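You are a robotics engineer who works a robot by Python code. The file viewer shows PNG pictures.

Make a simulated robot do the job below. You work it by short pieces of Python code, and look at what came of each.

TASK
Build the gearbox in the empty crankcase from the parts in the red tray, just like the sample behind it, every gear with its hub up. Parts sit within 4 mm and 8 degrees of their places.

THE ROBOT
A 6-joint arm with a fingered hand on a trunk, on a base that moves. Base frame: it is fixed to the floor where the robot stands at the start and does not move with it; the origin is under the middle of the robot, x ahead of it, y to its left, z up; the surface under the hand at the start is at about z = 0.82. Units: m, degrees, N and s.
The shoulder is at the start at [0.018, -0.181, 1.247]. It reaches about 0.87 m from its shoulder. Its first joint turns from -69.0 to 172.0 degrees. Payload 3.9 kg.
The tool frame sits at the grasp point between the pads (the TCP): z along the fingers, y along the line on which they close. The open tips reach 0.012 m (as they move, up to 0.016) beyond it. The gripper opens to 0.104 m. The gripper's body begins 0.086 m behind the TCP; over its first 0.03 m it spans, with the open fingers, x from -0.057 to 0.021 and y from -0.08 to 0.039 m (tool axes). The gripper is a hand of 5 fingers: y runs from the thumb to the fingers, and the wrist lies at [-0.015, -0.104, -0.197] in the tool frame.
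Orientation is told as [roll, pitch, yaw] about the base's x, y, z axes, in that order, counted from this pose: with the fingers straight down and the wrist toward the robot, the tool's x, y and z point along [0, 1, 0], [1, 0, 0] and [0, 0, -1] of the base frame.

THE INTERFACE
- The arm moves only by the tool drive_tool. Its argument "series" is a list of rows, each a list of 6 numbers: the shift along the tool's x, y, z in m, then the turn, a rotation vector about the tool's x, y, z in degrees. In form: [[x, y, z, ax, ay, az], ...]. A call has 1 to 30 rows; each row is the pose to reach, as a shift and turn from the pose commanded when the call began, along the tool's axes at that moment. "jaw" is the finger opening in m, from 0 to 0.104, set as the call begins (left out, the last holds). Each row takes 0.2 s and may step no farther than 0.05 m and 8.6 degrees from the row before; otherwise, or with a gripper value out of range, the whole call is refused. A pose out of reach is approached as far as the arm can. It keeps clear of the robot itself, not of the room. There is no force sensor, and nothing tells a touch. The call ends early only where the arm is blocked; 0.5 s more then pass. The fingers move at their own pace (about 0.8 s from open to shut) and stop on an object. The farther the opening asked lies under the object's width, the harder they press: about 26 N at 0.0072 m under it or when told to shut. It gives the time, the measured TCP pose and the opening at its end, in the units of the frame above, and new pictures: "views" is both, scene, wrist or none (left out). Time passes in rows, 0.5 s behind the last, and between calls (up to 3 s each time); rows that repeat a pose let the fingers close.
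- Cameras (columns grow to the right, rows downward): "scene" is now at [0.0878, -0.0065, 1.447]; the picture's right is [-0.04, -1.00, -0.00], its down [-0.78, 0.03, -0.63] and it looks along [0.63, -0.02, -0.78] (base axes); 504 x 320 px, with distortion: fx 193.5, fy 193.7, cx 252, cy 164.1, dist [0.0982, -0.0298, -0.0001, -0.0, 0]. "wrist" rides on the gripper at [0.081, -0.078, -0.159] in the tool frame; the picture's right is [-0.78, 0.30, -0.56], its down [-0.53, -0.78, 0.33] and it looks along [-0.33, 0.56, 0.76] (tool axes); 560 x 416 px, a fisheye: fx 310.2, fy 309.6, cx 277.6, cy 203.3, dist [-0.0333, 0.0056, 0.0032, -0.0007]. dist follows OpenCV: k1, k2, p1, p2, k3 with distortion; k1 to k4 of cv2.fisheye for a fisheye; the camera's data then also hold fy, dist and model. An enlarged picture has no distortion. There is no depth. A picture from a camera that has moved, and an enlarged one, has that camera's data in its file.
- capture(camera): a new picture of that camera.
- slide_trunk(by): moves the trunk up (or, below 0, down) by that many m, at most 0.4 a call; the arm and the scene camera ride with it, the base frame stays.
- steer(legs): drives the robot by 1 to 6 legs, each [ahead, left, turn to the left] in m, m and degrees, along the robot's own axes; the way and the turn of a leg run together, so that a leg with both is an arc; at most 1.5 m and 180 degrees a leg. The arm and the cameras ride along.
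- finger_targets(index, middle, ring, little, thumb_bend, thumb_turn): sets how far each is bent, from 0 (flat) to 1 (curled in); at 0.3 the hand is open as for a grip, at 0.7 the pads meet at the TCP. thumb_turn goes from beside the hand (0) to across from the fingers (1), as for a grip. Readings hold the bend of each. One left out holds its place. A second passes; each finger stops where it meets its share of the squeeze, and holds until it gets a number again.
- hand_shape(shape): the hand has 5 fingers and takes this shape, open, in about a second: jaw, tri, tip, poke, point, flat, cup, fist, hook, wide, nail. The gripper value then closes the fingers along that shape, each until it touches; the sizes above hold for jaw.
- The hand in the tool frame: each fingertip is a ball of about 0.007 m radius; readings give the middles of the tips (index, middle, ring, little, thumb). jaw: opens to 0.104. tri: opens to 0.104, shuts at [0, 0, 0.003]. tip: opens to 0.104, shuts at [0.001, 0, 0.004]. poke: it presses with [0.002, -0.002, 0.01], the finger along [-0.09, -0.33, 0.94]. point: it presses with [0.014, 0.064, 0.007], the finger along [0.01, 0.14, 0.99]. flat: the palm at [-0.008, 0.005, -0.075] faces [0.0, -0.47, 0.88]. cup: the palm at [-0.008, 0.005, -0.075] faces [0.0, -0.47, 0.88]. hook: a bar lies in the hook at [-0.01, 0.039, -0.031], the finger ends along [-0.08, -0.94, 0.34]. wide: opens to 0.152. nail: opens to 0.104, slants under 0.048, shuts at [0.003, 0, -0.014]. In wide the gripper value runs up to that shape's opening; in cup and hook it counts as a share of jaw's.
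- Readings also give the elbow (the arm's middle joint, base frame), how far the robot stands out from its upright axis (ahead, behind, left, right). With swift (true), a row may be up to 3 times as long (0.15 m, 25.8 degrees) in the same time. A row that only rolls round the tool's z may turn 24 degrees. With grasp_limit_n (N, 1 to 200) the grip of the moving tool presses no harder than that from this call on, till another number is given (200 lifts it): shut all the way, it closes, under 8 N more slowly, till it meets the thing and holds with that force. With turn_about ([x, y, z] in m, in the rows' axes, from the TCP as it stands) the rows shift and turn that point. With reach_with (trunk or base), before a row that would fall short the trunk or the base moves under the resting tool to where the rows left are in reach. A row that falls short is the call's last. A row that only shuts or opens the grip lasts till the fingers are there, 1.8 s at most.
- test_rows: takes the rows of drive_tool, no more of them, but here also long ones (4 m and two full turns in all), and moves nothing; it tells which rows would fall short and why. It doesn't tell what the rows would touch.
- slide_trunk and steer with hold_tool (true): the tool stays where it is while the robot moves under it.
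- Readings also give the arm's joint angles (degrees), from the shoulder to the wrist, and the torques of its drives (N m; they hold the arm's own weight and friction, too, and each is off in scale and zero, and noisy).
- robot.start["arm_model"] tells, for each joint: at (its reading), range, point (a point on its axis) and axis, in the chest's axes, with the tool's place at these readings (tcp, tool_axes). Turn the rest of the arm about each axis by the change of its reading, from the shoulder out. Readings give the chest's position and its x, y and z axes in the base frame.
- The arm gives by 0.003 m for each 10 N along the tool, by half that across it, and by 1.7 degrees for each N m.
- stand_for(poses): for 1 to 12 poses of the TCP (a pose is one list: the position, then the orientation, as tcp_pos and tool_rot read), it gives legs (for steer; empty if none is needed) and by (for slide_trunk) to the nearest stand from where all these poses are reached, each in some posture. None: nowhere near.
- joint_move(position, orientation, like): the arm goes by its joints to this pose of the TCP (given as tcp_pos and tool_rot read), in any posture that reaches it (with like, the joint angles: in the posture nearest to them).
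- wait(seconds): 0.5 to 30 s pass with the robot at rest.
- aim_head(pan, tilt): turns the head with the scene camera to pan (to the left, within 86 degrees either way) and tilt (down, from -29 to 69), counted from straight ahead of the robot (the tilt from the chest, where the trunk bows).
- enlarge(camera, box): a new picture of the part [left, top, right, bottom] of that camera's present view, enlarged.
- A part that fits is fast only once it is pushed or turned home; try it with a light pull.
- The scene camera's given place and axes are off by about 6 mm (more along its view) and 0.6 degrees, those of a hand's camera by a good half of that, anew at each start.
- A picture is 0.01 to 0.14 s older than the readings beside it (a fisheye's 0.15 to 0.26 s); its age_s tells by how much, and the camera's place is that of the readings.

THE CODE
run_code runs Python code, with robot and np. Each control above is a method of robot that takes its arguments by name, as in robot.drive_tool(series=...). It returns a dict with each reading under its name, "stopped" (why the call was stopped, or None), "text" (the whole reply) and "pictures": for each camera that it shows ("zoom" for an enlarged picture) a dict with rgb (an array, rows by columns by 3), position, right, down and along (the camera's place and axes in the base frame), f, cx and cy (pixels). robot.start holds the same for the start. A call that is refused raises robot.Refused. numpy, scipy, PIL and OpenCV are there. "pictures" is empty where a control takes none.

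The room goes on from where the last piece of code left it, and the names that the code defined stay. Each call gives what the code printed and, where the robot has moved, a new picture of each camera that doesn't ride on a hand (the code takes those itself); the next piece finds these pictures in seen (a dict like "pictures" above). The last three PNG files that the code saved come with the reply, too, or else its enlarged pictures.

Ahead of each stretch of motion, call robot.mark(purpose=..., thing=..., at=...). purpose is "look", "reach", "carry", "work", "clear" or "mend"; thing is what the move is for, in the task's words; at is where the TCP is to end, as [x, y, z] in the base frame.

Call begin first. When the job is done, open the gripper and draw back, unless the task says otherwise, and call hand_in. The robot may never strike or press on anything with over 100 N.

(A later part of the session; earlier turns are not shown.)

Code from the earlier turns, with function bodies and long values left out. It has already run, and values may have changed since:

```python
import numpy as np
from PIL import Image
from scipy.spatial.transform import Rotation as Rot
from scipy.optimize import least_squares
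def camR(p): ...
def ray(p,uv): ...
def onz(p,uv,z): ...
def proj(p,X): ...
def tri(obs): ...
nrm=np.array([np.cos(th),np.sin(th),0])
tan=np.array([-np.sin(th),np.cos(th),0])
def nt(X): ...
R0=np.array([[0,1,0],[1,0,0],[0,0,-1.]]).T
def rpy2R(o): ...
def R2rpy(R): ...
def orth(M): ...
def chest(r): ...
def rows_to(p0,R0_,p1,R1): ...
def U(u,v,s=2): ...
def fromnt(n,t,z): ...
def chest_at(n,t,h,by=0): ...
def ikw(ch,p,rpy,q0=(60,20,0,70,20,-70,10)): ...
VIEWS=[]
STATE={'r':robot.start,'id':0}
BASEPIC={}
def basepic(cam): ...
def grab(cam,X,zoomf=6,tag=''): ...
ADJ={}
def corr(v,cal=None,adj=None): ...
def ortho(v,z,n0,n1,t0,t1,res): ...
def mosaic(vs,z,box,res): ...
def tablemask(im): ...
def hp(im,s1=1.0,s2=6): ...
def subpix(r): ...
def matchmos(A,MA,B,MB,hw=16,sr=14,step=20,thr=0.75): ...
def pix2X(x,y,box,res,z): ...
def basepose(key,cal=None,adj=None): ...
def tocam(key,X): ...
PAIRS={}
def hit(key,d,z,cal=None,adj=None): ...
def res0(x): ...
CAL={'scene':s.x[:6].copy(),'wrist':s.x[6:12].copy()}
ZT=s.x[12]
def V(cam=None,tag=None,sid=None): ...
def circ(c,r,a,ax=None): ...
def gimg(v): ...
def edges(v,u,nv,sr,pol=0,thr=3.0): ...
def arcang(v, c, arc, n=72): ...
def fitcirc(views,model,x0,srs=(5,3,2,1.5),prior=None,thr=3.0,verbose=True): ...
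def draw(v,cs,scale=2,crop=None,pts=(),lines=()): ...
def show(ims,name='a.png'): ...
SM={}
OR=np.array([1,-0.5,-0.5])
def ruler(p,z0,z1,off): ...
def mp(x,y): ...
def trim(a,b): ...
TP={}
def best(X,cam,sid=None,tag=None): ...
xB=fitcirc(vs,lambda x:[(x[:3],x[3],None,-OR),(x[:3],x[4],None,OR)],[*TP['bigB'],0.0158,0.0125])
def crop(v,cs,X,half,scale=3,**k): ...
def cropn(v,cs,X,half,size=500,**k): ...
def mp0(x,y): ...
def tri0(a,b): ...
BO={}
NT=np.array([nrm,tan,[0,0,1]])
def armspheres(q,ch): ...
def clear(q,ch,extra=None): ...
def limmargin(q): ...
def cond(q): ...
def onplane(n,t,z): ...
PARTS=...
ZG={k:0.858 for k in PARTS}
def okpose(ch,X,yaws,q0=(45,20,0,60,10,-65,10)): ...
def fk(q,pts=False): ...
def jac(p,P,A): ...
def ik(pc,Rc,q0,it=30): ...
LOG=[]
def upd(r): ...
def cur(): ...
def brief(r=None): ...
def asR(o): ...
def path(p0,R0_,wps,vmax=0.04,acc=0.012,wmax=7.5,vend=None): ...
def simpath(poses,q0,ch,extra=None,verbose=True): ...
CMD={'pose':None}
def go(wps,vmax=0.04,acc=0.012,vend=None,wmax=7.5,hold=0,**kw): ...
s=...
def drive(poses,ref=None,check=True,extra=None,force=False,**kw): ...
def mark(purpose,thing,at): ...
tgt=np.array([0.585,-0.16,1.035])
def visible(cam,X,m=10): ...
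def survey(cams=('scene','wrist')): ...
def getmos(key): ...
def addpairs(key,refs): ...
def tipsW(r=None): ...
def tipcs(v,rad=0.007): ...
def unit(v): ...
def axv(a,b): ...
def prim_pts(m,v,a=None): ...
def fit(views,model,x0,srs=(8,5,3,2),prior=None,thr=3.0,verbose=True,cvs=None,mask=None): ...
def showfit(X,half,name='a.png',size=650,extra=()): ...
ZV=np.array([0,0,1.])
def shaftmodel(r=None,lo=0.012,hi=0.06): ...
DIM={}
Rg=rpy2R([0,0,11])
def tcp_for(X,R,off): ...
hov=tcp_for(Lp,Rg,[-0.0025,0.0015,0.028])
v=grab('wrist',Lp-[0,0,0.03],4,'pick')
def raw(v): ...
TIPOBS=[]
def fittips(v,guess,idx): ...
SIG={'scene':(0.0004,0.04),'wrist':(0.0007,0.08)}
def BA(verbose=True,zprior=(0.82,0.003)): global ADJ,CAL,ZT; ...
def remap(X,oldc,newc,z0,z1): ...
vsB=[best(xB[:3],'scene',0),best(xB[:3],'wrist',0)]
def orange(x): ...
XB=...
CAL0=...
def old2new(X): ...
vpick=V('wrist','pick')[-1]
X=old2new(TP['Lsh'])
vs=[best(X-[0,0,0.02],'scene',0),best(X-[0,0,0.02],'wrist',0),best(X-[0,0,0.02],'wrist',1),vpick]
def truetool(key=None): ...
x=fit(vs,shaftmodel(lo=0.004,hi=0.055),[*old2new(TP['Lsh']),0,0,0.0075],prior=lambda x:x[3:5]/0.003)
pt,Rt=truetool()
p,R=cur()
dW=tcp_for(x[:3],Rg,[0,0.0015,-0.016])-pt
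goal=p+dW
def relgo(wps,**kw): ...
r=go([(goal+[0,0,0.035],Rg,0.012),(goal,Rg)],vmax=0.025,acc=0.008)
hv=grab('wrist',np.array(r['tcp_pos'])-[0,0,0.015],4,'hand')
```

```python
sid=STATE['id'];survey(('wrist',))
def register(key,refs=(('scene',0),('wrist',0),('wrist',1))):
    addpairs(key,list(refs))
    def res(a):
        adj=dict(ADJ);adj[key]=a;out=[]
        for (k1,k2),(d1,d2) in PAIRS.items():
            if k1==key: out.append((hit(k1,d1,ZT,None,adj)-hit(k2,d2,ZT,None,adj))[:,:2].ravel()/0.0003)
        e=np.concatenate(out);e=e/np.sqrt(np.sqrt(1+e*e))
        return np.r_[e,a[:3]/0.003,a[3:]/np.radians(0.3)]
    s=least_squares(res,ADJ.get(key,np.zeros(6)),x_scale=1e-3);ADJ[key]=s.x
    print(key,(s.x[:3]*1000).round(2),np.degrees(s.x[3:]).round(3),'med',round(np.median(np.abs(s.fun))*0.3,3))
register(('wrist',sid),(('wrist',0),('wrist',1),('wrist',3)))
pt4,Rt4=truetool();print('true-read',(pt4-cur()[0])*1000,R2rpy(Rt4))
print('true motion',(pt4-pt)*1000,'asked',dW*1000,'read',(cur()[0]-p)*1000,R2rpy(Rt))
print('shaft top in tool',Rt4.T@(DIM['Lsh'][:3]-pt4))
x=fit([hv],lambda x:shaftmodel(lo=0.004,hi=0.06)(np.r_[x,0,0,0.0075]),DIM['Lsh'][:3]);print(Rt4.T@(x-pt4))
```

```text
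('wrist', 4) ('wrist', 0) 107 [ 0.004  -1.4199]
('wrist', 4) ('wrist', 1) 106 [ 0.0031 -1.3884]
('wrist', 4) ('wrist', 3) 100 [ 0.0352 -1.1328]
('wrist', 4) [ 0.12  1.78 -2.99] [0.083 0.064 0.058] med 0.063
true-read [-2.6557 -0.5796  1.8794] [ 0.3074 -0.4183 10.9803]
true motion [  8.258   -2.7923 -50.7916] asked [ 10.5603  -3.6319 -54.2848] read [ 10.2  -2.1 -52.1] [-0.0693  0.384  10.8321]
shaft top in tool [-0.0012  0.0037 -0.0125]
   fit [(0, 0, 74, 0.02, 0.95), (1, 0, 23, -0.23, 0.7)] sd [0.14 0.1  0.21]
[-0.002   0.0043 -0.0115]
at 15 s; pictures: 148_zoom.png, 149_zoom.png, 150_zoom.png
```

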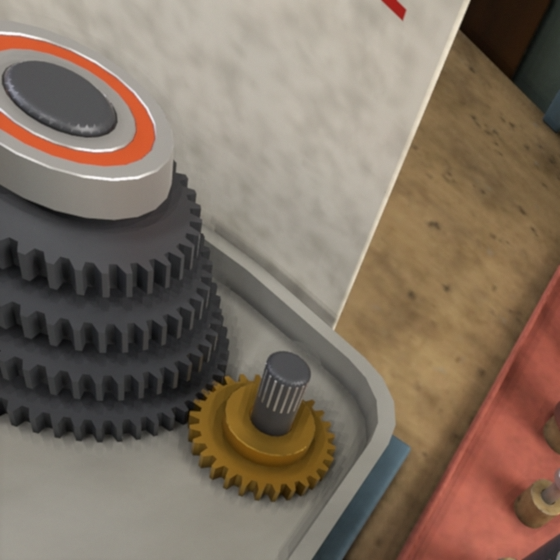

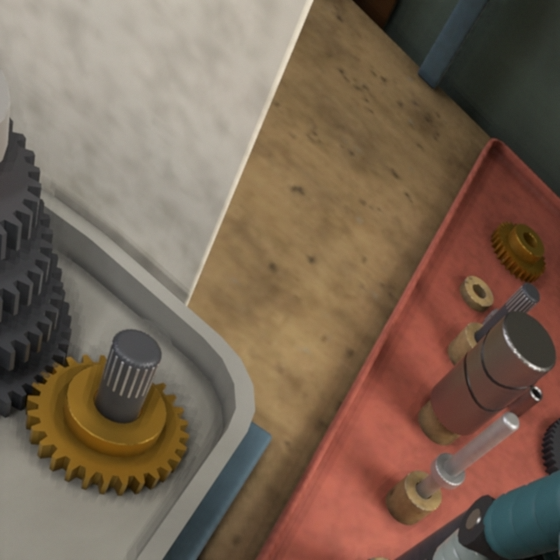

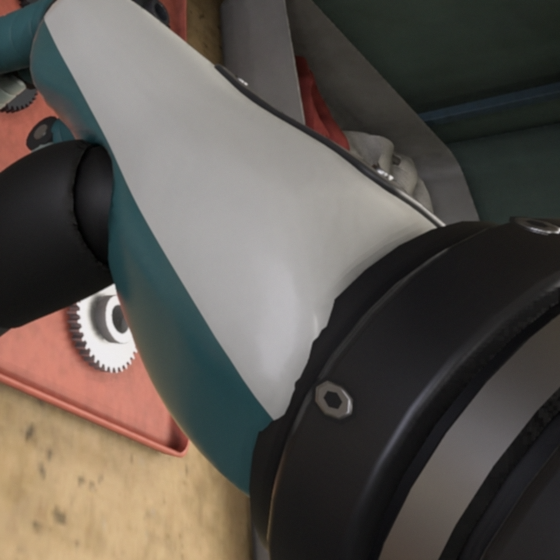

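```python
rc=robot.capture(camera='wrist');print(rc['text']);pw=rc['pictures']['wrist']
for key in [('wrist',0),('wrist',1),('wrist',3),('wrist',4)]:
    b=BASEPIC[key];rd=b['rd'];p,R=np.array(rd['tcp_pos']),rpy2R(rd['tool_rot'])
    cp_,cR_=chest(rd);pf,Rf=fk(rd['joint angles'])
    print(key,R.T@(b['position']-p),Rot.from_matrix(R.T@camR(b)).as_rotvec(degrees=True),'fk-read',(cp_+cR_@pf-p)*1000,b['age_s'],rd['chest position'])
print(pw['position'],BASEPIC[('wrist',4)]['position'],np.abs(pw['rgb'].astype(float)-BASEPIC[('wrist',4)]['rgb']).mean())
Image.fromarray(pw['rgb']).save('a.png')
```

```text
taken
('wrist', 0) [ 0.0812 -0.0793 -0.1581] [-38.7482  38.5216 143.6772] fk-read [-0.8344  2.9724  2.2935] 0.214 [-0.0198, -0.0029, 1.2475]
('wrist', 1) [ 0.0794 -0.0792 -0.1593] [-38.4225  38.4147 143.5876] fk-read [-0.8635  1.5548  2.0508] 0.191 [-0.02, -0.0024, 1.2466]
('wrist', 3) [ 0.0819 -0.0803 -0.1583] [-38.6075  38.6778 143.4405] fk-read [-2.5631  2.6773  1.1447] 0.196 [-0.0198, -0.0023, 1.2466]
('wrist', 4) [ 0.0803 -0.0775 -0.1558] [-38.5181  38.3913 143.6523] fk-read [-2.5371  0.8604 -0.2905] 0.199 [-0.0198, -0.0023, 1.2466]
[ 0.5578 -0.0447  1.0579] [ 0.5578 -0.0447  1.0579] 15.720016311813186
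at 15 s; pictures: a.png
```

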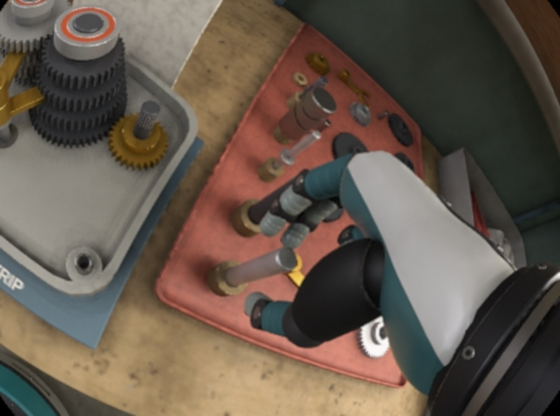

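```python
r=upd(robot.wait(seconds=0.5));brief();sid=STATE['id']
survey(('wrist',));register(('wrist',sid),(('wrist',0),('wrist',1),('wrist',3)))
for key in [('wrist',0),('wrist',1),('wrist',3),('wrist',4),('wrist',sid)]:
    b=BASEPIC[key];rd=b['rd'];p,R=np.array(rd['tcp_pos']),rpy2R(rd['tool_rot'])
    cp_,cR_=chest(rd);pf,Rf=fk(rd['joint angles']);pf=cp_+cR_@pf;Rf=cR_@Rf
    print(key,b['position'],basepose(key)[0],'in read',R.T@(b['position']-p),'in fk',Rf.T@(b['position']-pf))
Image.fromarray(basepic('wrist')['rgb']).save('a.png')
```

```text
t 15.6 nt [ 0.6171 -0.2311  0.9023] rot [0.3, -0.3, 11.0] w 0.0372 q [41.9, -12.6, 0.0, 71.2, -5.9, -74.6, -6.3] stop None
('wrist', 5) ('wrist', 0) 110 [-0.4925  1.1945]
('wrist', 5) ('wrist', 1) 106 [-0.5135  1.1949]
('wrist', 5) ('wrist', 3) 100 [-0.4749  1.2464]
('wrist', 5) [-0.92  2.18 -2.24] [0.078 0.024 0.045] med 0.055
('wrist', 0) [ 0.4197 -0.1057  1.2234] [ 0.4252 -0.1067  1.2232] in read [ 0.0812 -0.0793 -0.1581] in fk [ 0.0776 -0.0785 -0.1561]
('wrist', 1) [ 0.492  -0.096   1.1939] [ 0.498  -0.0953  1.1922] in read [ 0.0794 -0.0792 -0.1593] in fk [ 0.0775 -0.0784 -0.1575]
('wrist', 3) [ 0.546  -0.04    1.1128] [ 0.5511 -0.0393  1.113 ] in read [ 0.0819 -0.0803 -0.1583] in fk [ 0.0787 -0.078  -0.1574]
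('wrist', 4) [ 0.5578 -0.0447  1.0579] [ 0.5604 -0.0448  1.0592] in read [ 0.0803 -0.0775 -0.1558] in fk [ 0.0786 -0.0752 -0.1562]
('wrist', 5) [ 0.5581 -0.0449  1.0581] [ 0.5604 -0.0447  1.0581] in read [ 0.0803 -0.0775 -0.1558] in fk [ 0.0782 -0.0753 -0.156 ]
at 16 s; pictures: scene, a.png
```

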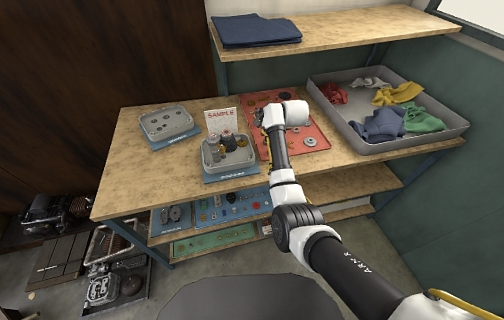

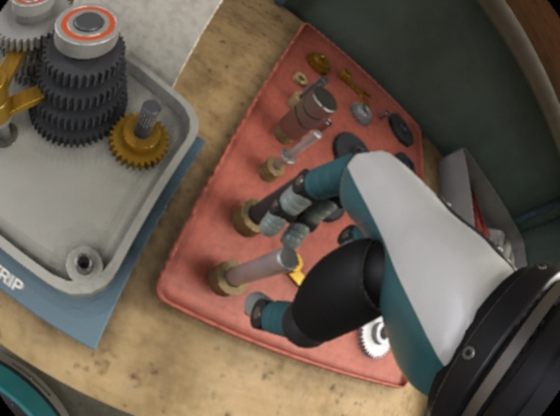

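```python
HEp=np.array([0.081,-0.078,-0.159]);HER=Rot.from_rotvec([-38.57,38.50,143.59],degrees=True).as_matrix()
p3r,R3r=np.array(BASEPIC[('wrist',3)]['rd']['tcp_pos']),rpy2R(BASEPIC[('wrist',3)]['rd']['tool_rot'])
cmd4=(hov+Rg@R3r.T@(goal-p3r),Rg@R3r.T@Rg)
def fkw(rd):
    cp_,cR_=chest(rd);pf,Rf=fk(rd['joint angles']);return cp_+cR_@pf,cR_@Rf
CM={1:(tgt,Rg),3:(hov,Rg),4:cmd4,5:cmd4}
offs=[];ro=[]
for k,(p_,R_) in CM.items():
    pf,Rf=fkw(BASEPIC[('wrist',k)]['rd']);offs.append(Rf.T@(p_-pf));ro.append(Rot.from_matrix(Rf.T@R_).as_rotvec(degrees=True));print(k,offs[-1]*1000,ro[-1])
FKO=np.mean(offs,0)
def fkest(rd=None):
    pf,Rf=fkw(rd or STATE['r']);return pf+Rf@FKO,Rf
CM[0]=fkest(robot.start)
def setpose(v,pose):
    p,R=pose;Rc=R@HER;v['position']=p+R@HEp;v['right'],v['down'],v['along']=Rc.T;v['base']=(v['position'].copy(),Rc);v['tool']=(np.array(p),R)
for (cam,sid),b in BASEPIC.items():
    if cam=='wrist': setpose(b,CM[sid])
for v in VIEWS:
    if v['cam']=='wrist': setpose(v,CM[v['sid']])
CMD['pose']=cmd4
def cur(): return CMD['pose']
def basepic(cam):
    k=(cam,STATE['id'])
    if k not in BASEPIC:
        p=dict(robot.capture(camera=cam)['pictures'][cam]);p['cam']=cam;p['sid']=STATE['id'];p['rd']={a:b for a,b in STATE['r'].items() if a not in('pictures','text','arm_model')}
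        p['base']=(np.array(p['position']),camR(p))
        if cam=='wrist': setpose(p,cur())
        BASEPIC[k]=p
    return BASEPIC[k]
def grab(cam,X,zoomf=6,tag=''):
    b=basepic(cam); u=proj(corr(b),np.array(X,float))
    H,W=b['rgb'].shape[:2]
    w=W/zoomf; h=(H/zoomf if cam=='scene' else W/zoomf)
    l=np.clip(u[0]-w/2,0,W-w);t=np.clip(u[1]-h/2,0,H-h)
    p=dict(robot.enlarge(camera=cam,box=[int(round(l)),int(round(t)),int(round(l+w)),int(round(t+h))])['pictures']['zoom'])
    p['cam']=cam;p['sid']=STATE['id'];p['base']=b['base'];p['rd']=b['rd'];p['tag']=tag;p['vid']=len(VIEWS)
    if cam=='wrist': setpose(p,b['tool'])
    VIEWS.append(p);return p
def tipsW(v=None):
    if v is None: (p,R),r=cur(),STATE['r']
    else: (p,R),r=v['tool'],v['rd']
    return np.array(r['fingertips'])@R.T+p
ft=np.array(BASEPIC[('wrist',3)]['rd']['fingertips'])
TIPOBS=[((ft[i]-HEp)@HER,d) for i,(_,d) in enumerate(TIPOBS)]
def truetool(key=None):
    key=key or ('wrist',STATE['id']);p,R=BASEPIC[key]['tool']
    p0,Rc0=basepose(key,None,{});p1,Rc1=basepose(key)
    D=Rc1@Rc0.T;return p1+D@(p-p0),D@R
SIG={'scene':(0.0004,0.04),'wrist':(0.0007,0.2)}
BA(zprior=(0.82,0.001))
x=fit(vs+[hv],shaftmodel(lo=0.004,hi=0.055),[*old2new(TP['Lsh']),0,0,0.0075],prior=lambda x:x[3:5]/0.003);print(nt(x[:3]),np.degrees(x[3:5]),x[5]);DIM['Lsh']=x
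for k in (1,3,4,5):
    pt,Rt=truetool(('wrist',k));print(k,(pt-CM[k][0])*1000,R2rpy(Rt))
print('shaft top in tool',Rt.T@(x[:3]-pt))
```

```text
1 [-2.4069  1.1273  1.5584] [-0.1699  0.26    0.022 ]
3 [-1.7421  1.3105  0.6218] [-0.2458  0.1906  0.0283]
4 [-1.4184  1.9795  1.3352] [-0.0045 -0.0791 -0.151 ]
5 [-1.8216  1.4971  1.6934] [ 0.0059 -0.1574 -0.0978]
scene [-1.0908  3.8997  2.9908] [ 0.3687  0.3869 -0.0655] sd [1.5803 0.7575 2.4032]
wrist [ 0.7168 -3.0388  3.4912] [ 0.0496 -0.0296  0.169 ] sd [0.5142 0.5488 1.3386]
ZT 0.820253144014468 0.0009147936223055618 med 0.05040808030961111
   ('scene', 0) [ 0.03 -0.03  0.03] [ 0.    -0.001  0.   ]
   ('scene', 1) [-0.04  0.07 -0.03] [ 0.003  0.005 -0.001]
   ('wrist', 0) [0.21 1.23 0.62] [ 0.159 -0.001  0.003]
   ('wrist', 1) [-0.54 -0.72  1.08] [-0.145  0.063 -0.122]
   ('wrist', 3) [-0.29 -1.09 -0.34] [-0.181  0.044 -0.157]
   ('wrist', 4) [ 0.73  0.11 -0.97] [ 0.083 -0.028  0.203]
   ('wrist', 5) [ 0.08  0.38 -0.16] [ 0.088 -0.058  0.192]
   fit [(0, 0, 66, -0.17, 0.82), (0, 1, 68, -0.39, 0.99), (0, 2, 67, -0.19, 0.96), (0, 3, 68, 0.26, 1.0), (0, 4, 67, 0.21, 0.99), (1, 0, 27, 0.31, 0.81), (1, 1, 27, -0.23, 0.67), (1, 2, 27, 0.98, 0.19), (1, 3, 20, 0.02, 0.6), (1, 4, 22, -0.22, 0.64)] sd [0.04 0.02 0.06 1.08 0.61 0.01]
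[ 0.6182 -0.2309  0.9168] [-0.112   0.0489] 0.007463668982877317
1 [ 0.6501  0.121  -0.8068] [-0.1599  0.1191 10.991 ]
3 [0.02   0.4628 0.4932] [-0.175   0.1697 11.0039]
4 [-0.228  -0.0352  1.0355] [ 0.2596 -0.4175 10.9999]
5 [-0.2173  0.1365 -0.0783] [ 0.2776 -0.4011 11.0211]
shaft top in tool [ 0.      0.0019 -0.0164]
at 16 s; pictures: none, as the robot has not moved
```

```python
def drive(poses,ref=None,check=True,extra=None,force=False,**kw):
    p0,R0_=ref or cur()
    rows=[[float(a) for a in rows_to(p0,R0_,p,R)] for p,R in poses]
    if check:
        s=simpath(poses,STATE['r']['joint angles'],chest(STATE['r']),extra)
        tr=robot.test_rows(series=rows[:30])
        bad='would fall short' in tr
        if bad: print(tr['text'])
        if not force and (bad or s['clear'][0]<0.003): raise RuntimeError('path not clear')
    r=upd(robot.drive_tool(series=rows,**kw));CMD['pose']=poses[-1];brief(r)
    pf,Rf=fkest()
    print('   read-cmd',((np.array(r['tcp_pos'])-poses[-1][0])*1000).round(1),'fk-cmd',((pf-poses[-1][0])*1000).round(1),Rot.from_matrix(Rf@poses[-1][1].T).as_rotvec(degrees=True).round(2),'tq',r['joint torques'])
    if r['stopped']: print(r['text'])
    return r
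def go(wps,vmax=0.04,acc=0.012,vend=None,wmax=7.5,hold=0,tail=1,**kw):
    ref=cur()
    ps=[ref]*hold+path(*ref,wps,vmax,acc,wmax,vend);ps+=[ps[-1]]*tail
    return drive(ps,**kw)
def grip(jaw,n=None):
    kw={} if n is None else dict(grasp_limit_n=n)
    r=drive([cur()],check=False,jaw=jaw,**kw);print('   tips',np.array(r['fingertips'])[[0,1,4]].tolist(),r['bend']);return r
r=grip(0.0,15)
hv=grab('wrist',cur()[0]-[0,0,0.015],4,'hand');show([draw(hv,[],1.5)],'a.png')
```

```text
t 17.5 nt [ 0.6172 -0.2313  0.9018] rot [0.3, -0.3, 11.0] w 0.0047 q [41.8, -12.6, 0.0, 71.2, -6.0, -74.5, -6.4] stop None
   read-cmd [ 0.7 -0.1  1.3] fk-cmd [-0.1 -0.5 -0.7] [ 0.01  0.02 -0.06] tq [22.67, -2.88, -0.32, 5.41, -0.99, 0.76, -0.07]
   tips [[0.0084, 0.0067, 0.0043], [-0.0078, 0.0097, 0.004], [-0.0001, -0.0113, 0.0029]] [0.7, 0.67, 0.98, 0.99, 0.67, 1.0]
at 18 s; pictures: scene, a.png
```

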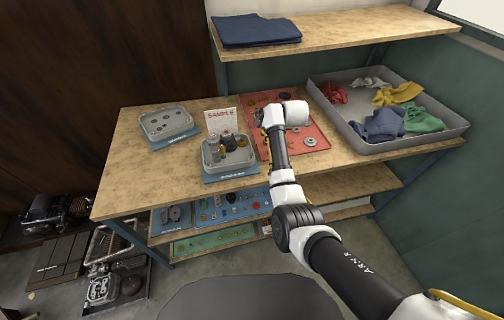

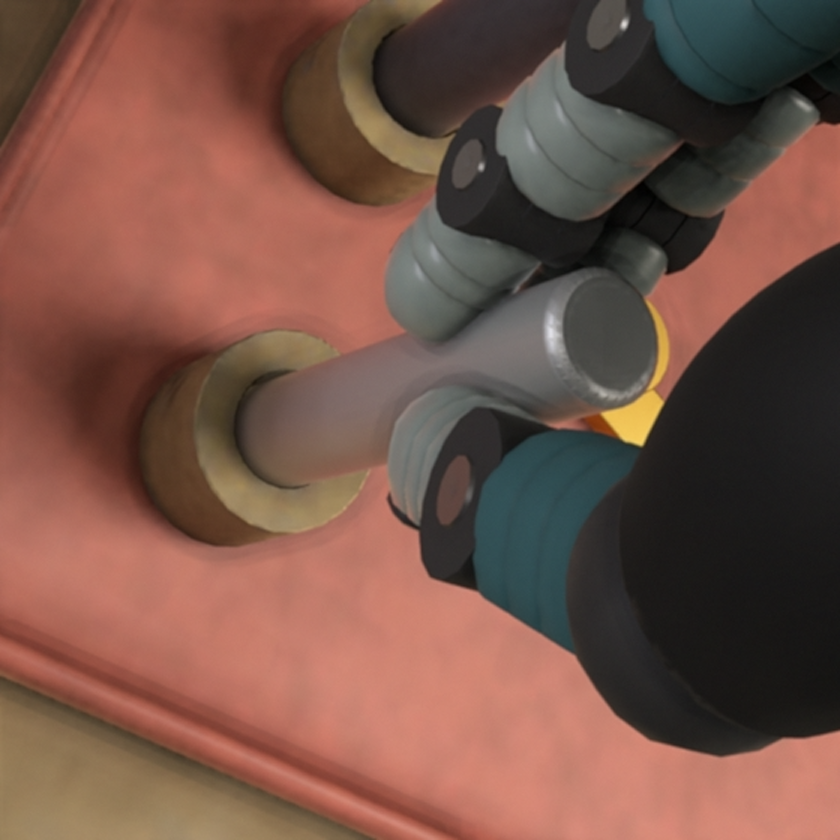

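```python
for k,X in dict(cardL=TP['cardL'],cardR=TP['cardR'],sD=SM['D'],sL=SM['L'],sdrum=SM['drum'],sdw1=TP['sdw1'],sdw2=TP['sdw2']).items(): print(k,nt(old2new(X)))
sh=tri([(corr(dict(p_,cam=c_,sid=0,base=BASEPIC[(c_,0)]['base'])),u_) for p_,c_,u_ in []]) if False else None
cS=corr(BASEPIC[('scene',0)]);cW=corr(BASEPIC[('wrist',0)])
print('shelf',nt(tri([(cS,(460.5,27.5)),(cW,(541,186))])[0]),'edge',nt(onz(cS,(90,220),0.82)),nt(onz(cS,(517/3,806/3),0)))
OBS={'table':(0.467,1.1,-1.0,0.44,0.77,0.826),'sample':(0.535,0.72,-0.165,0.056,0.8,0.895),'stack':(0.57,0.705,-0.10,0.03,0.8,0.949),
 'card':(0.711,0.721,-0.115,0.012,0.8,1.008),'case':(0.76,0.98,0.07,0.30,0.8,0.888),'shelf':(0.757,1.1,-1.0,-0.068,1.143,1.205),'bracket':(0.79,1.09,-0.125,-0.095,1.125,1.15),
 'wall':(1.085,1.2,-1.2,0.6,0,2),'bin':(0.48,1.08,-1.0,-0.55,0.8,0.92)}
def basexyh(r=None): return np.array((r or STATE['r'])['robot x, y, heading'],float)
def Rz(h): return Rot.from_euler('z',h,degrees=True).as_matrix()
def se2exp(b,leg):
    th_=np.radians(leg[2]);a,l=leg[:2]
    if abs(th_)<1e-6: d=np.array([a,l])
    else: d=np.array([a*np.sin(th_)-l*(1-np.cos(th_)),a*(1-np.cos(th_))+l*np.sin(th_)])/th_
    return np.r_[b[:2]+Rz(b[2])[:2,:2]@d,b[2]+leg[2]]
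def se2log(b,g):
    d=Rz(-b[2])[:2,:2]@(g[:2]-b[:2]);th_=np.radians(g[2]-b[2])
    if abs(th_)>1e-6: d=np.linalg.solve(np.array([[np.sin(th_),-(1-np.cos(th_))],[1-np.cos(th_),np.sin(th_)]])/th_,d)
    return [float(d[0]),float(d[1]),float(g[2]-b[2])]
def stand(n,t,h): return np.r_[fromnt(n,t,0)[:2],h]
def move_with(b0,b1,pose):
    D=Rz(b1[2]-b0[2]);return np.r_[b1[:2],0]+D@(pose[0]-np.r_[b0[:2],0]),D@pose[1]
def partclear(p,R,drop,rad):
    X=NT@(p+R@np.array([0,0,drop]));best=(9,None)
    for k,b in OBS.items():
        lo=np.array(b[0::2]);hi=np.array(b[1::2]);d=np.maximum(np.maximum(lo-X,X-hi),0)
        d=np.hypot(max(np.hypot(d[0],d[1])-rad,0),d[2])
        if d<best[0]: best=(round(float(d),3),k)
    return best
def simsteer(goals,q,b0=None,ch=None,part=(0.012,0.04),extra=None):
    b0=basexyh() if b0 is None else b0;ch=ch or chest(STATE['r']);b=b0;legs=[];wc=(9,);pc=(9,);nmax=0
    for g_ in goals:
        leg=se2log(b,g_);legs.append(leg)
        for s_ in np.linspace(0,1,12):
            bb=se2exp(b,np.array(leg)*s_);c2=move_with(b0,bb,ch);cl=clear(q,c2,extra);wc=min(wc,cl)
            pf,Rf=fk(q);pc=min(pc,partclear(c2[0]+c2[1]@pf,c2[1]@Rf,*part));nmax=max(nmax,bb[:2]@nrm[:2])
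        b=g_
    print('legs',np.round(legs,3).tolist(),'clear',wc,'part',pc,'nmax',round(nmax,3),'tcp end',nt(c2[0]+c2[1]@pf))
    return legs
p,R=cur();S1=stand(0.172,0.045,32)
ps=path(p,R,[(p+[0,0,0.06],R,0.03),(p+[0,0,0.155],Rg)]);s_=simpath(ps,STATE['r']['joint angles'],chest(STATE['r']))
simsteer([stand(0.02,0.02,32),S1],s_['q'],part=(0.08,0.01))
simsteer([stand(0.035,0.02,25),S1],s_['q'],part=(0.08,0.01))
```

```text
cardL [0.7169 0.0095 1.0033]
cardR [ 0.7186 -0.1104  1.0024]
sD [ 0.6576 -0.0574  0.9409]
sL [ 0.6559 -0.0043  0.943 ]
sdrum [ 0.5915 -0.0055  0.9254]
sdw1 [0.5615 0.0304 0.8908]
sdw2 [ 0.5613 -0.1338  0.8921]
shelf [ 0.8128 -1.0201  1.1634] edge [0.47   0.4171 0.82  ] [0.4915 0.4069 0.    ]
rows 7 err 0.0 clear (0.086, 'hand', 'sample', 0) lim 9.6 step 4.4 cond 0.123 qend [ 55. -13.   0.  77.  -6. -94.  -5.]
legs [[0.02, 0.022, 32.1], [0.151, -0.031, 0.0]] clear (0.043, 'hand', 'shelf') part (0.026, 'stack') nmax 0.172 tcp end [0.8133 0.179  1.0555]
legs [[0.034, 0.023, 25.1], [0.138, -0.017, 7.0]] clear (0.033, 'hand', 'shelf') part (0.017, 'card') nmax 0.172 tcp end [0.8133 0.179  1.0555]
at 18 s; pictures: none, as the robot has not moved
```

```python
BOo=dict(BO)
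BO={k:np.r_[old2new(v[:3]),v[3]*1.028] for k,v in BOo.items()}
cWo=corr(BASEPIC[('wrist',0)],CAL0,{})
PARTSo=dict(PARTS)
for k,v in PARTSo.items():
    if k in('Lsh','Dsh','rod','drum','kick'): PARTS[k]=np.array([dict(Lsh=0,Dsh=1,rod=2,drum=3,kick=4)[k]*0.06+0.6182,-0.2309+0.0005*dict(Lsh=0,Dsh=1,rod=2,drum=3,kick=4)[k]])
    else: PARTS[k]=nt(onz(cW,proj(cWo,fromnt(*v,0.8345)),0.824))[:2]
print({k:v.round(3).tolist() for k,v in PARTS.items()})
ZG={k:v-0.012 for k,v in ZG.items()}
mark('carry','light gearbox shaft',BO['bL'][:3]+[0,0,0.06])
r=go([(p+[0,0,0.06],R,0.03),(p+[0,0,0.16],Rg)],acc=0.008)
print(np.array(r['fingertips'])[[0,1,4]])
hv=grab('wrist',cur()[0]-[0,0,0.025],4,'hand');show([draw(hv,[],1.5)],'a.png')
for n,t,h in [(0.18,0.05,33),(0.18,0.07,33),(0.18,0.04,36),(0.18,0.02,38),(0.18,0.09,30)]:
    ch=chest_at(n,t,h)
    cs_=[okpose(ch,BO[k][:3]+[0,0,dz],[32.7]) for k,dz in(('bL',0.02),('bD',0.02),('bK',0.02))]
    if any(c is None for c in cs_): print(n,t,h,'no');continue
    ok={}
    for k in PARTS:
        b=okpose(ch,fromnt(*PARTS[k],ZG[k]),[-35,-20,-5,11,30])
        if b and b[0][0]>0.008: ok[k]=b[1]
    print(n,t,h,min(c[0] for c in cs_),[int(c[2][3]) for c in cs_],len(ok),ok)
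```

```text
{'brass': [0.983, -0.234], 'fork2': [1.005, -0.283], 'dow2': [0.989, -0.379], 'D2': [1.014, -0.437], 'L2': [0.947, -0.333], 'D4': [0.923, -0.449], 'smallB': [0.858, -0.431], 'D1': [0.847, -0.336], 'L1': [0.902, -0.249], 'dow1': [0.848, -0.271], 'D3': [0.757, -0.302], 'bigB': [0.725, -0.392], 'L3': [0.764, -0.459], 'L4': [0.636, -0.424], 'fork1': [0.657, -0.284], 'Lsh': [0.618, -0.231], 'Dsh': [0.678, -0.23], 'rod': [0.738, -0.23], 'drum': [0.798, -0.229], 'kick': [0.858, -0.229]}
rows 10 err 0.0 clear (0.083, 'hand', 'sample', 0) lim 9.6 step 4.1 cond 0.123 qend [ 56. -13.   0.  77.  -6. -95.  -5.]
t 19.9 nt [ 0.6178 -0.2306  1.0612] rot [-0.1, -0.1, 11.0] w 0.0047 q [56.0, -13.8, 0.0, 77.3, -6.7, -94.8, -5.3] stop None
   read-cmd [1.1 0.6 0.7] fk-cmd [2.5 1.6 1. ] [-0.18 -0.16 -0.01] tq [25.45, -1.81, -0.52, 4.23, -0.72, 0.88, -0.1]
[[ 0.01    0.0051  0.0041]
 [-0.0089  0.0108  0.0041]
 [ 0.0016 -0.0114  0.0036]]
0.18 0.05 33 (0.042, 'hand', 'case') [25, 31, 32] 12 {'smallB': -5, 'D1': -5, 'L1': 11, 'dow1': 30, 'D3': 11, 'bigB': -35, 'L3': 30, 'fork1': -35, 'Dsh': -35, 'rod': -5, 'drum': 30, 'kick': 11}
0.18 0.07 33 (0.042, 'hand', 'case') [34, 38, 38] 10 {'smallB': -5, 'D1': -5, 'L1': 11, 'dow1': 30, 'D3': 11, 'L3': 30, 'Dsh': -35, 'rod': -5, 'drum': 30, 'kick': 11}
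0.18 0.04 36 (0.042, 'hand', 'case') [29, 35, 37] 9 {'smallB': -5, 'D1': -5, 'L1': 11, 'dow1': 30, 'D3': -5, 'Dsh': -35, 'rod': -35, 'drum': 30, 'kick': 11}
0.18 0.02 38 (0.042, 'hand', 'case') [25, 33, 36] 10 {'L2': -20, 'smallB': -5, 'D1': -5, 'L1': 11, 'dow1': 30, 'D3': -35, 'Dsh': -35, 'rod': -35, 'drum': 30, 'kick': 11}
0.18 0.09 30 (0.042, 'hand', 'case') [34, 36, 35] 12 {'smallB': -20, 'D1': -5, 'L1': 11, 'dow1': 11, 'D3': 11, 'bigB': -35, 'L3': 11, 'fork1': -35, 'Dsh': -35, 'rod': 11, 'drum': 30, 'kick': 11}
at 20 s; pictures: scene, a.png
```

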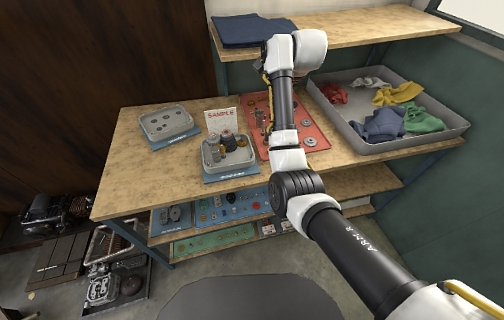

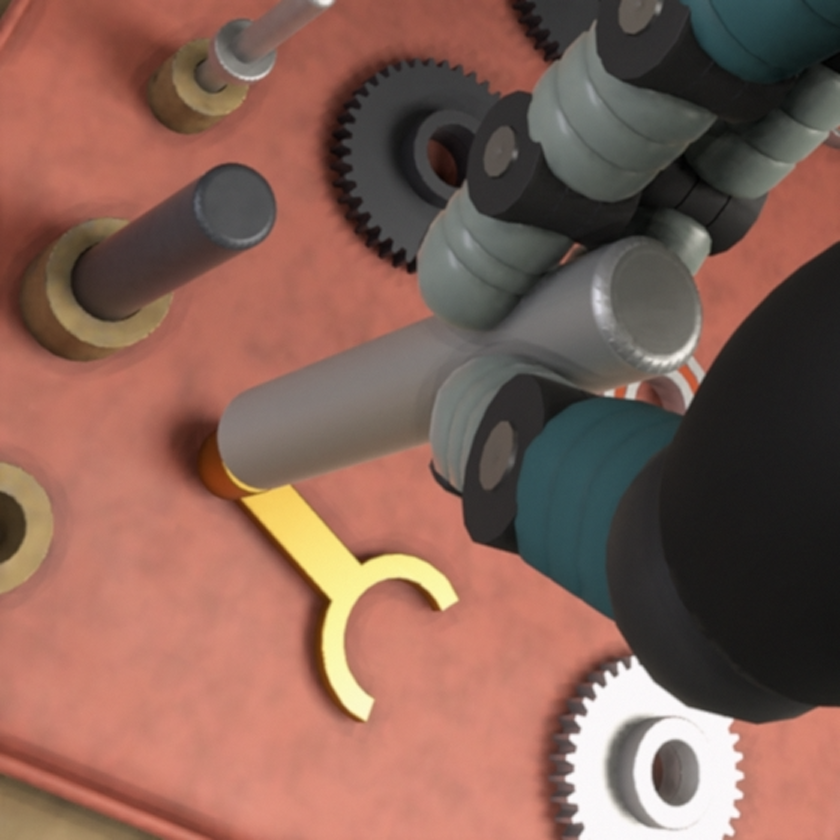

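```python
def toolcam(v):
    """the view, with its camera placed in an upright frame at the TCP: X=tool y, Y=tool x, Z=-tool z"""
    o=dict(v);c=CAL['wrist'];Rc=HER@Rot.from_rotvec(c[3:]).as_matrix();o['position']=R0@(HEp+HER@c[:3]);o['right'],o['down'],o['along']=(R0@Rc).T;return o
def heldshaft(r,L,segs,fil=0.0015):
    def model(x):
        c=x[:3];ax=axv(x[3],x[4]);LL=x[5] if len(x)>5 else L
        return [('s',c-ax*a,c-ax*b,r,sd,0) for a,b,sd in segs]+[('c',c-ax*0.0005,r-0.0004,ax,[(115,245)],0),('c',c-ax*(LL-0.0005),r-0.0004,ax,[(-60,60)],0)]
    return model
x=fit([hv],heldshaft(0.0075,0.0925,[(0.002,0.008,[-1,1]),(0.045,0.088,[-1,1])]),[0.001,0,0.0164,0,0,0.0925],cvs=[toolcam(hv)],srs=(14,8,5,3,2))
print(x[:3],np.degrees(x[3:5]),x[5]);showfit(x[:3]-[0,0,0.04],0.045,size=800)
```

```text
fit [(0, 0, 6, -0.11, 0.67), (1, 0, 53, 0.02, 0.98), (2, 0, 25, 0.02, 0.96), (3, 0, 24, -0.06, 0.83)] sd [0.46 0.48 0.7  7.74 7.96 1.33]
[ 0.0044 -0.0037  0.0143] [ 2.653  -2.0063] 0.09450865035248189
at 20 s; pictures: a.png
```

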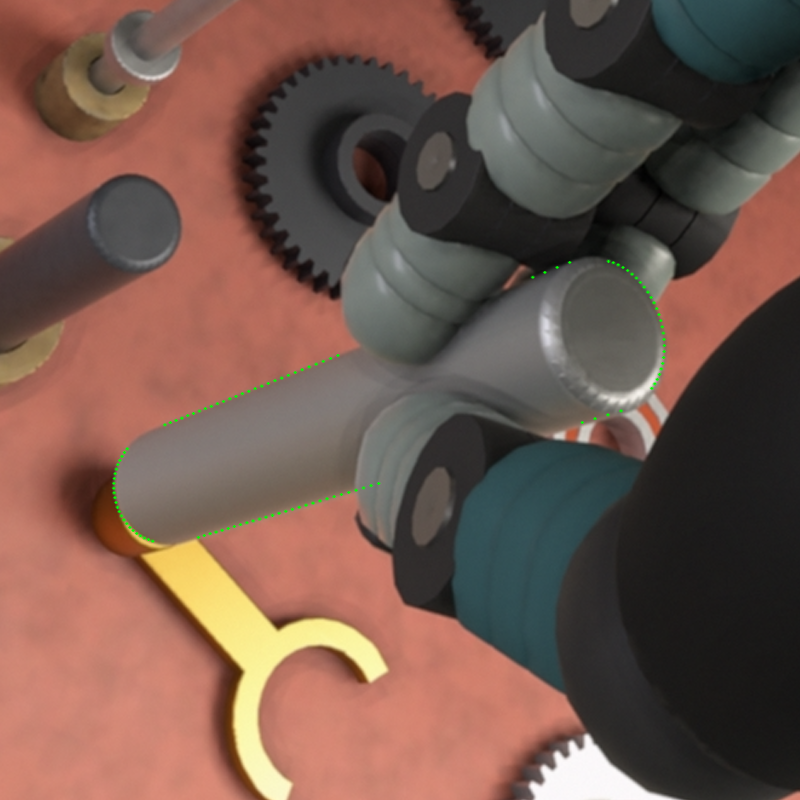

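```python
def steer(goals,part=(0.012,0.04),extra=None,dry=False):
    b0=basexyh();legs=simsteer(goals,STATE['r']['joint angles'],part=part,extra=extra)
    if dry: return
    p0=cur();f0=fkest()
    r=upd(robot.steer(legs=legs));b1=basexyh()
    CMD['pose']=move_with(b0,b1,p0);brief(r);pf,Rf=fkest()
    print('   base',(b1[:2]@nrm[:2]).round(4),(b1[:2]@tan[:2]).round(4),b1[2],'miss',((b1-goals[-1])*[1000,1000,1]).round(1),'read-cmd',((np.array(r['tcp_pos'])-cur()[0])*1000).round(1),'fk-cmd',((pf-cur()[0])*1000).round(1),R2rpy(cur()[1]))
    if r['stopped']: print(r['text'])
    return r
S1=stand(0.178,0.075,32)
r=steer([stand(0.02,0.03,32),S1],part=(0.08,0.01));print(r['text'])
```

```text
legs [[0.021, 0.032, 32.1], [0.164, -0.014, 0.0]] clear (0.042, 'hand', 'shelf') part (0.031, 'card') nmax 0.178 tcp end [0.8188 0.2121 1.0628]
t 23.9 nt [0.8224 0.2136 1.0615] rot [0.0, 0.1, 43.3] w 0.0046 q [56.3, -13.7, 0.0, 77.0, -6.5, -95.0, -5.2] stop None
   base 0.1778 0.0805 32.5 miss [-1.2  5.3  0.5] read-cmd [ 5.7 -5.5  1. ] fk-cmd [ 6.3 -4.2  1.2] [ 0.   0.  43.6]
t: 23.9
tcp_pos: [0.7659, 0.3679, 1.0615]
tool_rot: [0.0, 0.1, 43.3]
grip_width: 0.0046
shape: tri
bend: [0.7, 0.67, 1.0, 1.0, 0.68, 1.0]
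fingertips: [[0.0079, 0.0045, 0.0047], [-0.0089, 0.0108, 0.0041], [-0.0247, -0.0039, -0.0655], [-0.037, -0.0053, -0.07], [-0.0005, -0.0093, 0.0031]]
joint angles: [56.3, -13.7, 0.0, 77.0, -6.5, -95.0, -5.2]
joint torques: [24.35, -2.67, -0.55, 4.58, -0.85, 0.79, -0.1]
elbow: [0.4661, 0.1798, 1.0868]
trunk travel left (down, up): [-0.351, 0.106]
robot x, y, heading: [0.159, 0.1132, 32.5]
stands out: [0.705, 0.284, 0.289, 0.284]
chest position: [0.1434, 0.0998, 1.2464]
chest axes: [[0.8449, 0.5339, -0.0332], [-0.5342, 0.8454, 0.0014], [0.0288, 0.0165, 0.9994]]
head pan, tilt: [-2.0, 49.3]
at 24 s; pictures: scene
```

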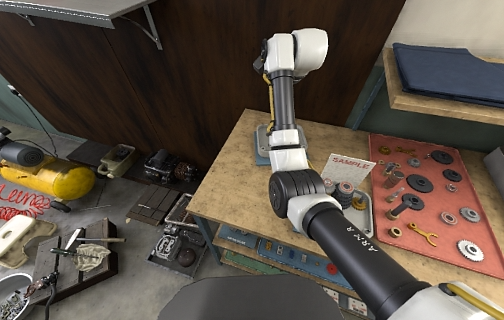

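```python
def chestbase(rd):
    c,C=chest(rd);h=np.degrees(np.arctan2(-C[0,1],C[1,1]));return np.r_[(c-Rz(h)@[-0.0199,-0.0024,0])[:2],h]
def basexyh(r=None): return chestbase(r or STATE['r'])
CMD['pose']=move_with(chestbase(LOG[-2]),chestbase(LOG[-1]),(p+[0,0,0.16],Rg));print(basexyh(),(fkest()[0]-cur()[0])*1000,R2rpy(cur()[1]))
sid=STATE['id'];SID1=sid
def survey(cams=('scene','wrist')):
    for cam in cams:
        if cam=='scene': pts=[(0.55,-0.3),(0.55,-0.05),(0.55,0.15),(0.55,0.33),(0.72,0.15),(0.72,0.33),(0.9,0.36),(0.85,-0.05),(1.02,-0.05),(1.02,0.2),(0.75,-0.52),(0.55,-0.48)];zf=4
        else: pts=[(0.53,-0.45),(0.53,-0.3),(0.53,-0.15),(0.55,0.12),(0.68,0.15),(0.72,0.33),(0.9,0.36),(0.85,-0.05),(1.02,-0.05),(1.03,0.15),(1.03,0.33),(0.8,-0.15),(0.75,-0.52)];zf=2.8
        for n,t in pts:
            if visible(cam,fromnt(n,t,ZT)): grab(cam,fromnt(n,t,ZT),zf,'table')
survey()
register(('wrist',sid),(('scene',0),('wrist',0)));register(('scene',sid),(('scene',0),('wrist',0),('wrist',sid)))
w=basepic('wrist');Image.fromarray(w['rgb']).resize((1120,832),Image.LANCZOS).save('w.png')
cv1=grab('wrist',BO['bD'][:3],3,'case');show([draw(cv1,[(b[:3],b[3]) for b in BO.values()],2)],'b.png')
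```

```text
[ 0.1589  0.1125 32.2874] [1.5678 2.7491 1.2347] [ 0.      0.     43.2887]
('wrist', 8) ('scene', 0) 381 [-2.5778 -0.7326]
('wrist', 8) ('wrist', 0) 130 [-2.6073 -0.7483]
('wrist', 8) [-0.71 -3.07  0.94] [-0.075 -0.04  -0.042] med 0.076
('scene', 8) ('scene', 0) 400 [-1.6174  0.9774]
('scene', 8) ('wrist', 0) 104 [-2.0794  1.4762]
('scene', 8) ('wrist', 8) 355 [-1.5791  1.0039]
('scene', 8) [-1.71  0.42  0.79] [ 0.007 -0.01   0.006] med 0.061
at 24 s; pictures: w.png, b.png
```

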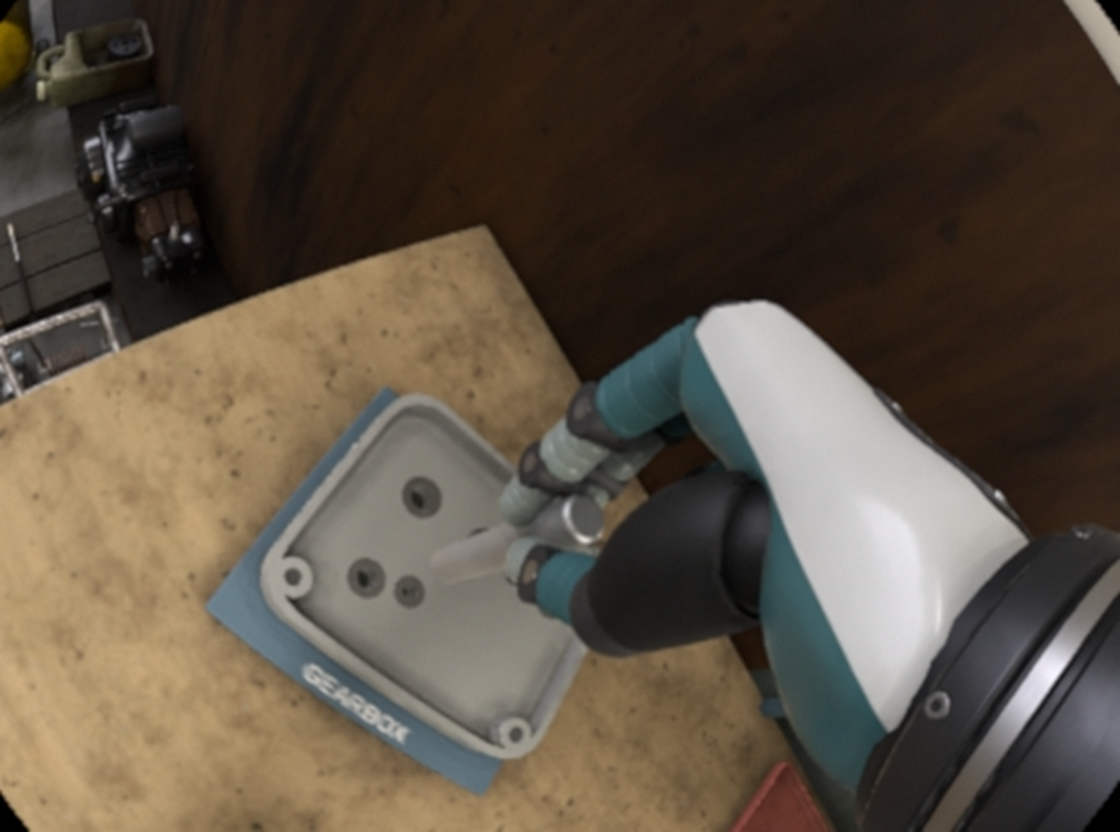

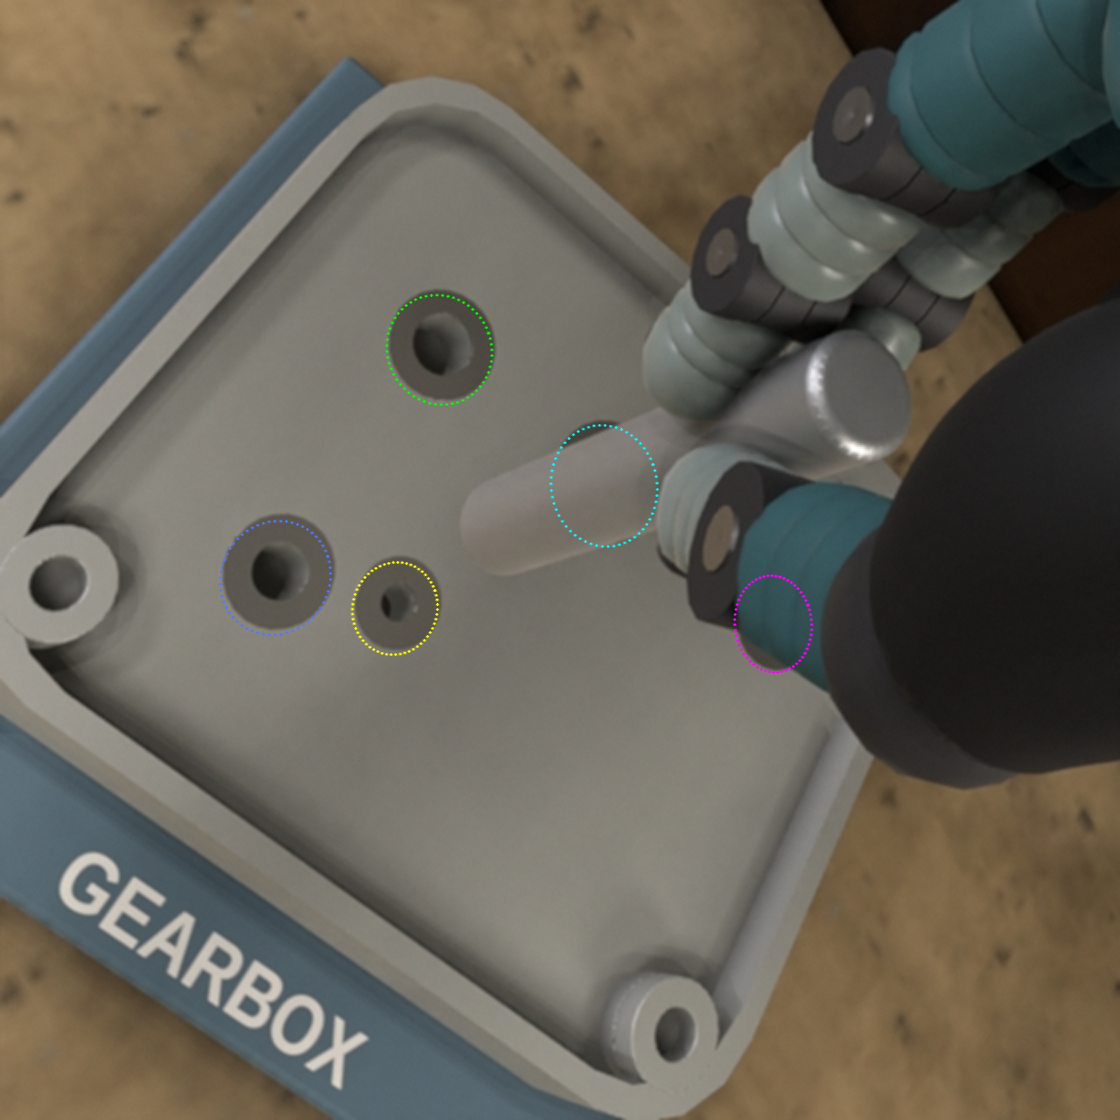

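```python
BA(zprior=(0.82,0.001),verbose=False);print(CAL['wrist'][:3]*1000,np.degrees(CAL['wrist'][3:]),ZT)
cv2_=grab('wrist',(BO['bL'][:3]+BO['bM'][:3])/2,5,'case')
cvs0=[V('scene','case',0)[0],V('wrist','case',0)[-1],cv1]
keys=['bL','bD','bK','bR','bM']
def casemodel(x):
    return [('c',np.r_[x[3*i:3*i+2],x[15]],x[3*i+2],ZV,None,1) for i in range(5)]
def mk(v,X):
    if v['sid']!=SID1: return np.ones(len(X),bool)
    return (np.linalg.norm(X-BO['bD'][:3],axis=1)>0.02)&(np.linalg.norm(X-BO['bK'][:3],axis=1)>0.02)
x=fit(cvs0,casemodel,np.r_[np.concatenate([BO[k][[0,1,3]] for k in keys]),0.868],mask=mk)
for i,k in enumerate(keys): BO[k]=np.r_[x[3*i:3*i+2],x[15],x[3*i+2]];print(k,nt(BO[k][:3]),BO[k][3])
ZF=x[15]
for k,(u1,u0) in dict(w1=(U(58,582),(479/3,751/3)),w2=(U(674,1034),(1119/3,504/3))).items():
    X,e=tri([(corr(cv1),u1),(corr(cvs0[0]),u0)])
    x=fit([cvs0[0],cv1],lambda x:[('c',x[:3],x[3],ZV,None,1)],[*X,0.0045]);BO[k]=x;print(k,nt(x[:3]),x[3],e[0])
showfit(BO['w2'][:3],0.02,'b.png')
for k in('bL','bR','bM'):
    x=fit([cv2_],lambda x:[('c',np.r_[x[:2],ZF],x[2],ZV,[(-100,100)],1)],[*BO[k][:2],BO[k][3]-0.0057],srs=(4,3,2),thr=1.5);print(k,(x[:2]-BO[k][:2])*1000,x[2])
showfit((BO['bL'][:3]+BO['bM'][:3])/2,0.05,'c.png',1000)
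hv=grab('wrist',cur()[0]-[0,0,0.025],4,'hand')
HUE=np.array([-1,0.5,0.5])*2
def heldshaft(r,L,segs,pol=0):
    def model(x):
        c=x[:3];ax=axv(x[3],x[4]);LL=x[5] if len(x)>5 else L
        return [('s',c-ax*a,c-ax*b,r,sd,pol) for a,b,sd in segs]+[('c',c-ax*0.0005,r-0.0004,ax,[(115,245)],0),('c',c-ax*(LL-0.0005),r-0.0004,ax,[(-60,60)],pol)]
    return model
x=fit([hv],heldshaft(0.0075,0.0925,[(0.002,0.008,[-1,1]),(0.048,0.088,[-1,1])]),[0.003,-0.002,0.016,0.02,-0.02],cvs=[toolcam(hv)],srs=(10,5,3,2),thr=1.0)
print(x[:3],np.degrees(x[3:5]));showfit(x[:3]-[0,0,0.04],0.045,size=800)
```

```text
[ 0.5994 -3.1236  4.5288] [0.0038 0.0022 0.2544] 0.8205463806450278
   fit [(0, 0, 72, 0.05, 1.0), (0, 2, 72, -0.02, 1.0), (1, 0, 72, -0.05, 1.0), (1, 1, 21, 0.27, 0.9), (2, 0, 72, -0.01, 1.0), (2, 1, 67, 0.03, 0.96), (3, 0, 72, 0.02, 1.0), (3, 1, 39, 0.26, 1.0), (3, 2, 72, -0.11, 1.0), (4, 0, 72, 0.08, 1.0), (4, 2, 72, -0.03, 1.0)] sd [0.05 0.04 0.03 0.1  0.08 0.05 0.09 0.07 0.04 0.04 0.03 0.02 0.04 0.03 0.02 0.04]
bL [0.8851 0.24   0.8663] 0.01348107793043239
bD [0.9048 0.19   0.8663] 0.01491082506609346
bK [0.9266 0.1354 0.8663] 0.011918682290628568
bR [0.845  0.1952 0.8663] 0.010002929609597271
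bM [0.8262 0.2156 0.8663] 0.012027121414023168
   fit [(0, 0, 72, 0.1, 1.0), (0, 1, 72, -0.03, 1.0)] sd [0.04 0.03 0.08 0.02]
w1 [0.7851 0.238  0.8798] 0.005039523729645572 0.0003309385893520499
   fit [(0, 0, 72, 0.09, 1.0), (0, 1, 72, -0.03, 0.99)] sd [0.06 0.04 0.09 0.03]
w2 [0.8454 0.086  0.8799] 0.004987049504204261 4.744638354885842e-05
   fit [(0, 0, 33, 0.05, 0.88)] sd [0.1  0.06 0.08]
bL [-0.6241  0.003 ] 0.007009395779916415
   fit [(0, 0, 41, 0.05, 0.78)] sd [0.1  0.04 0.08]
bR [-0.2134  0.0429] 0.0038721146088906777
   fit [(0, 0, 36, 0.0, 0.86)] sd [0.1  0.04 0.07]
bM [-0.1111 -0.046 ] 0.005960664804343778
   fit [(0, 0, 7, 0.1, 1.0), (1, 0, 51, -0.02, 1.0), (2, 0, 23, -0.0, 0.96), (3, 0, 20, -0.06, 0.75)] sd [0.21 0.22 0.34 1.44 1.37]
[ 0.003  -0.0024  0.0169] [ 2.5619 -0.9317]
at 24 s; pictures: b.png, c.png, a.png
```

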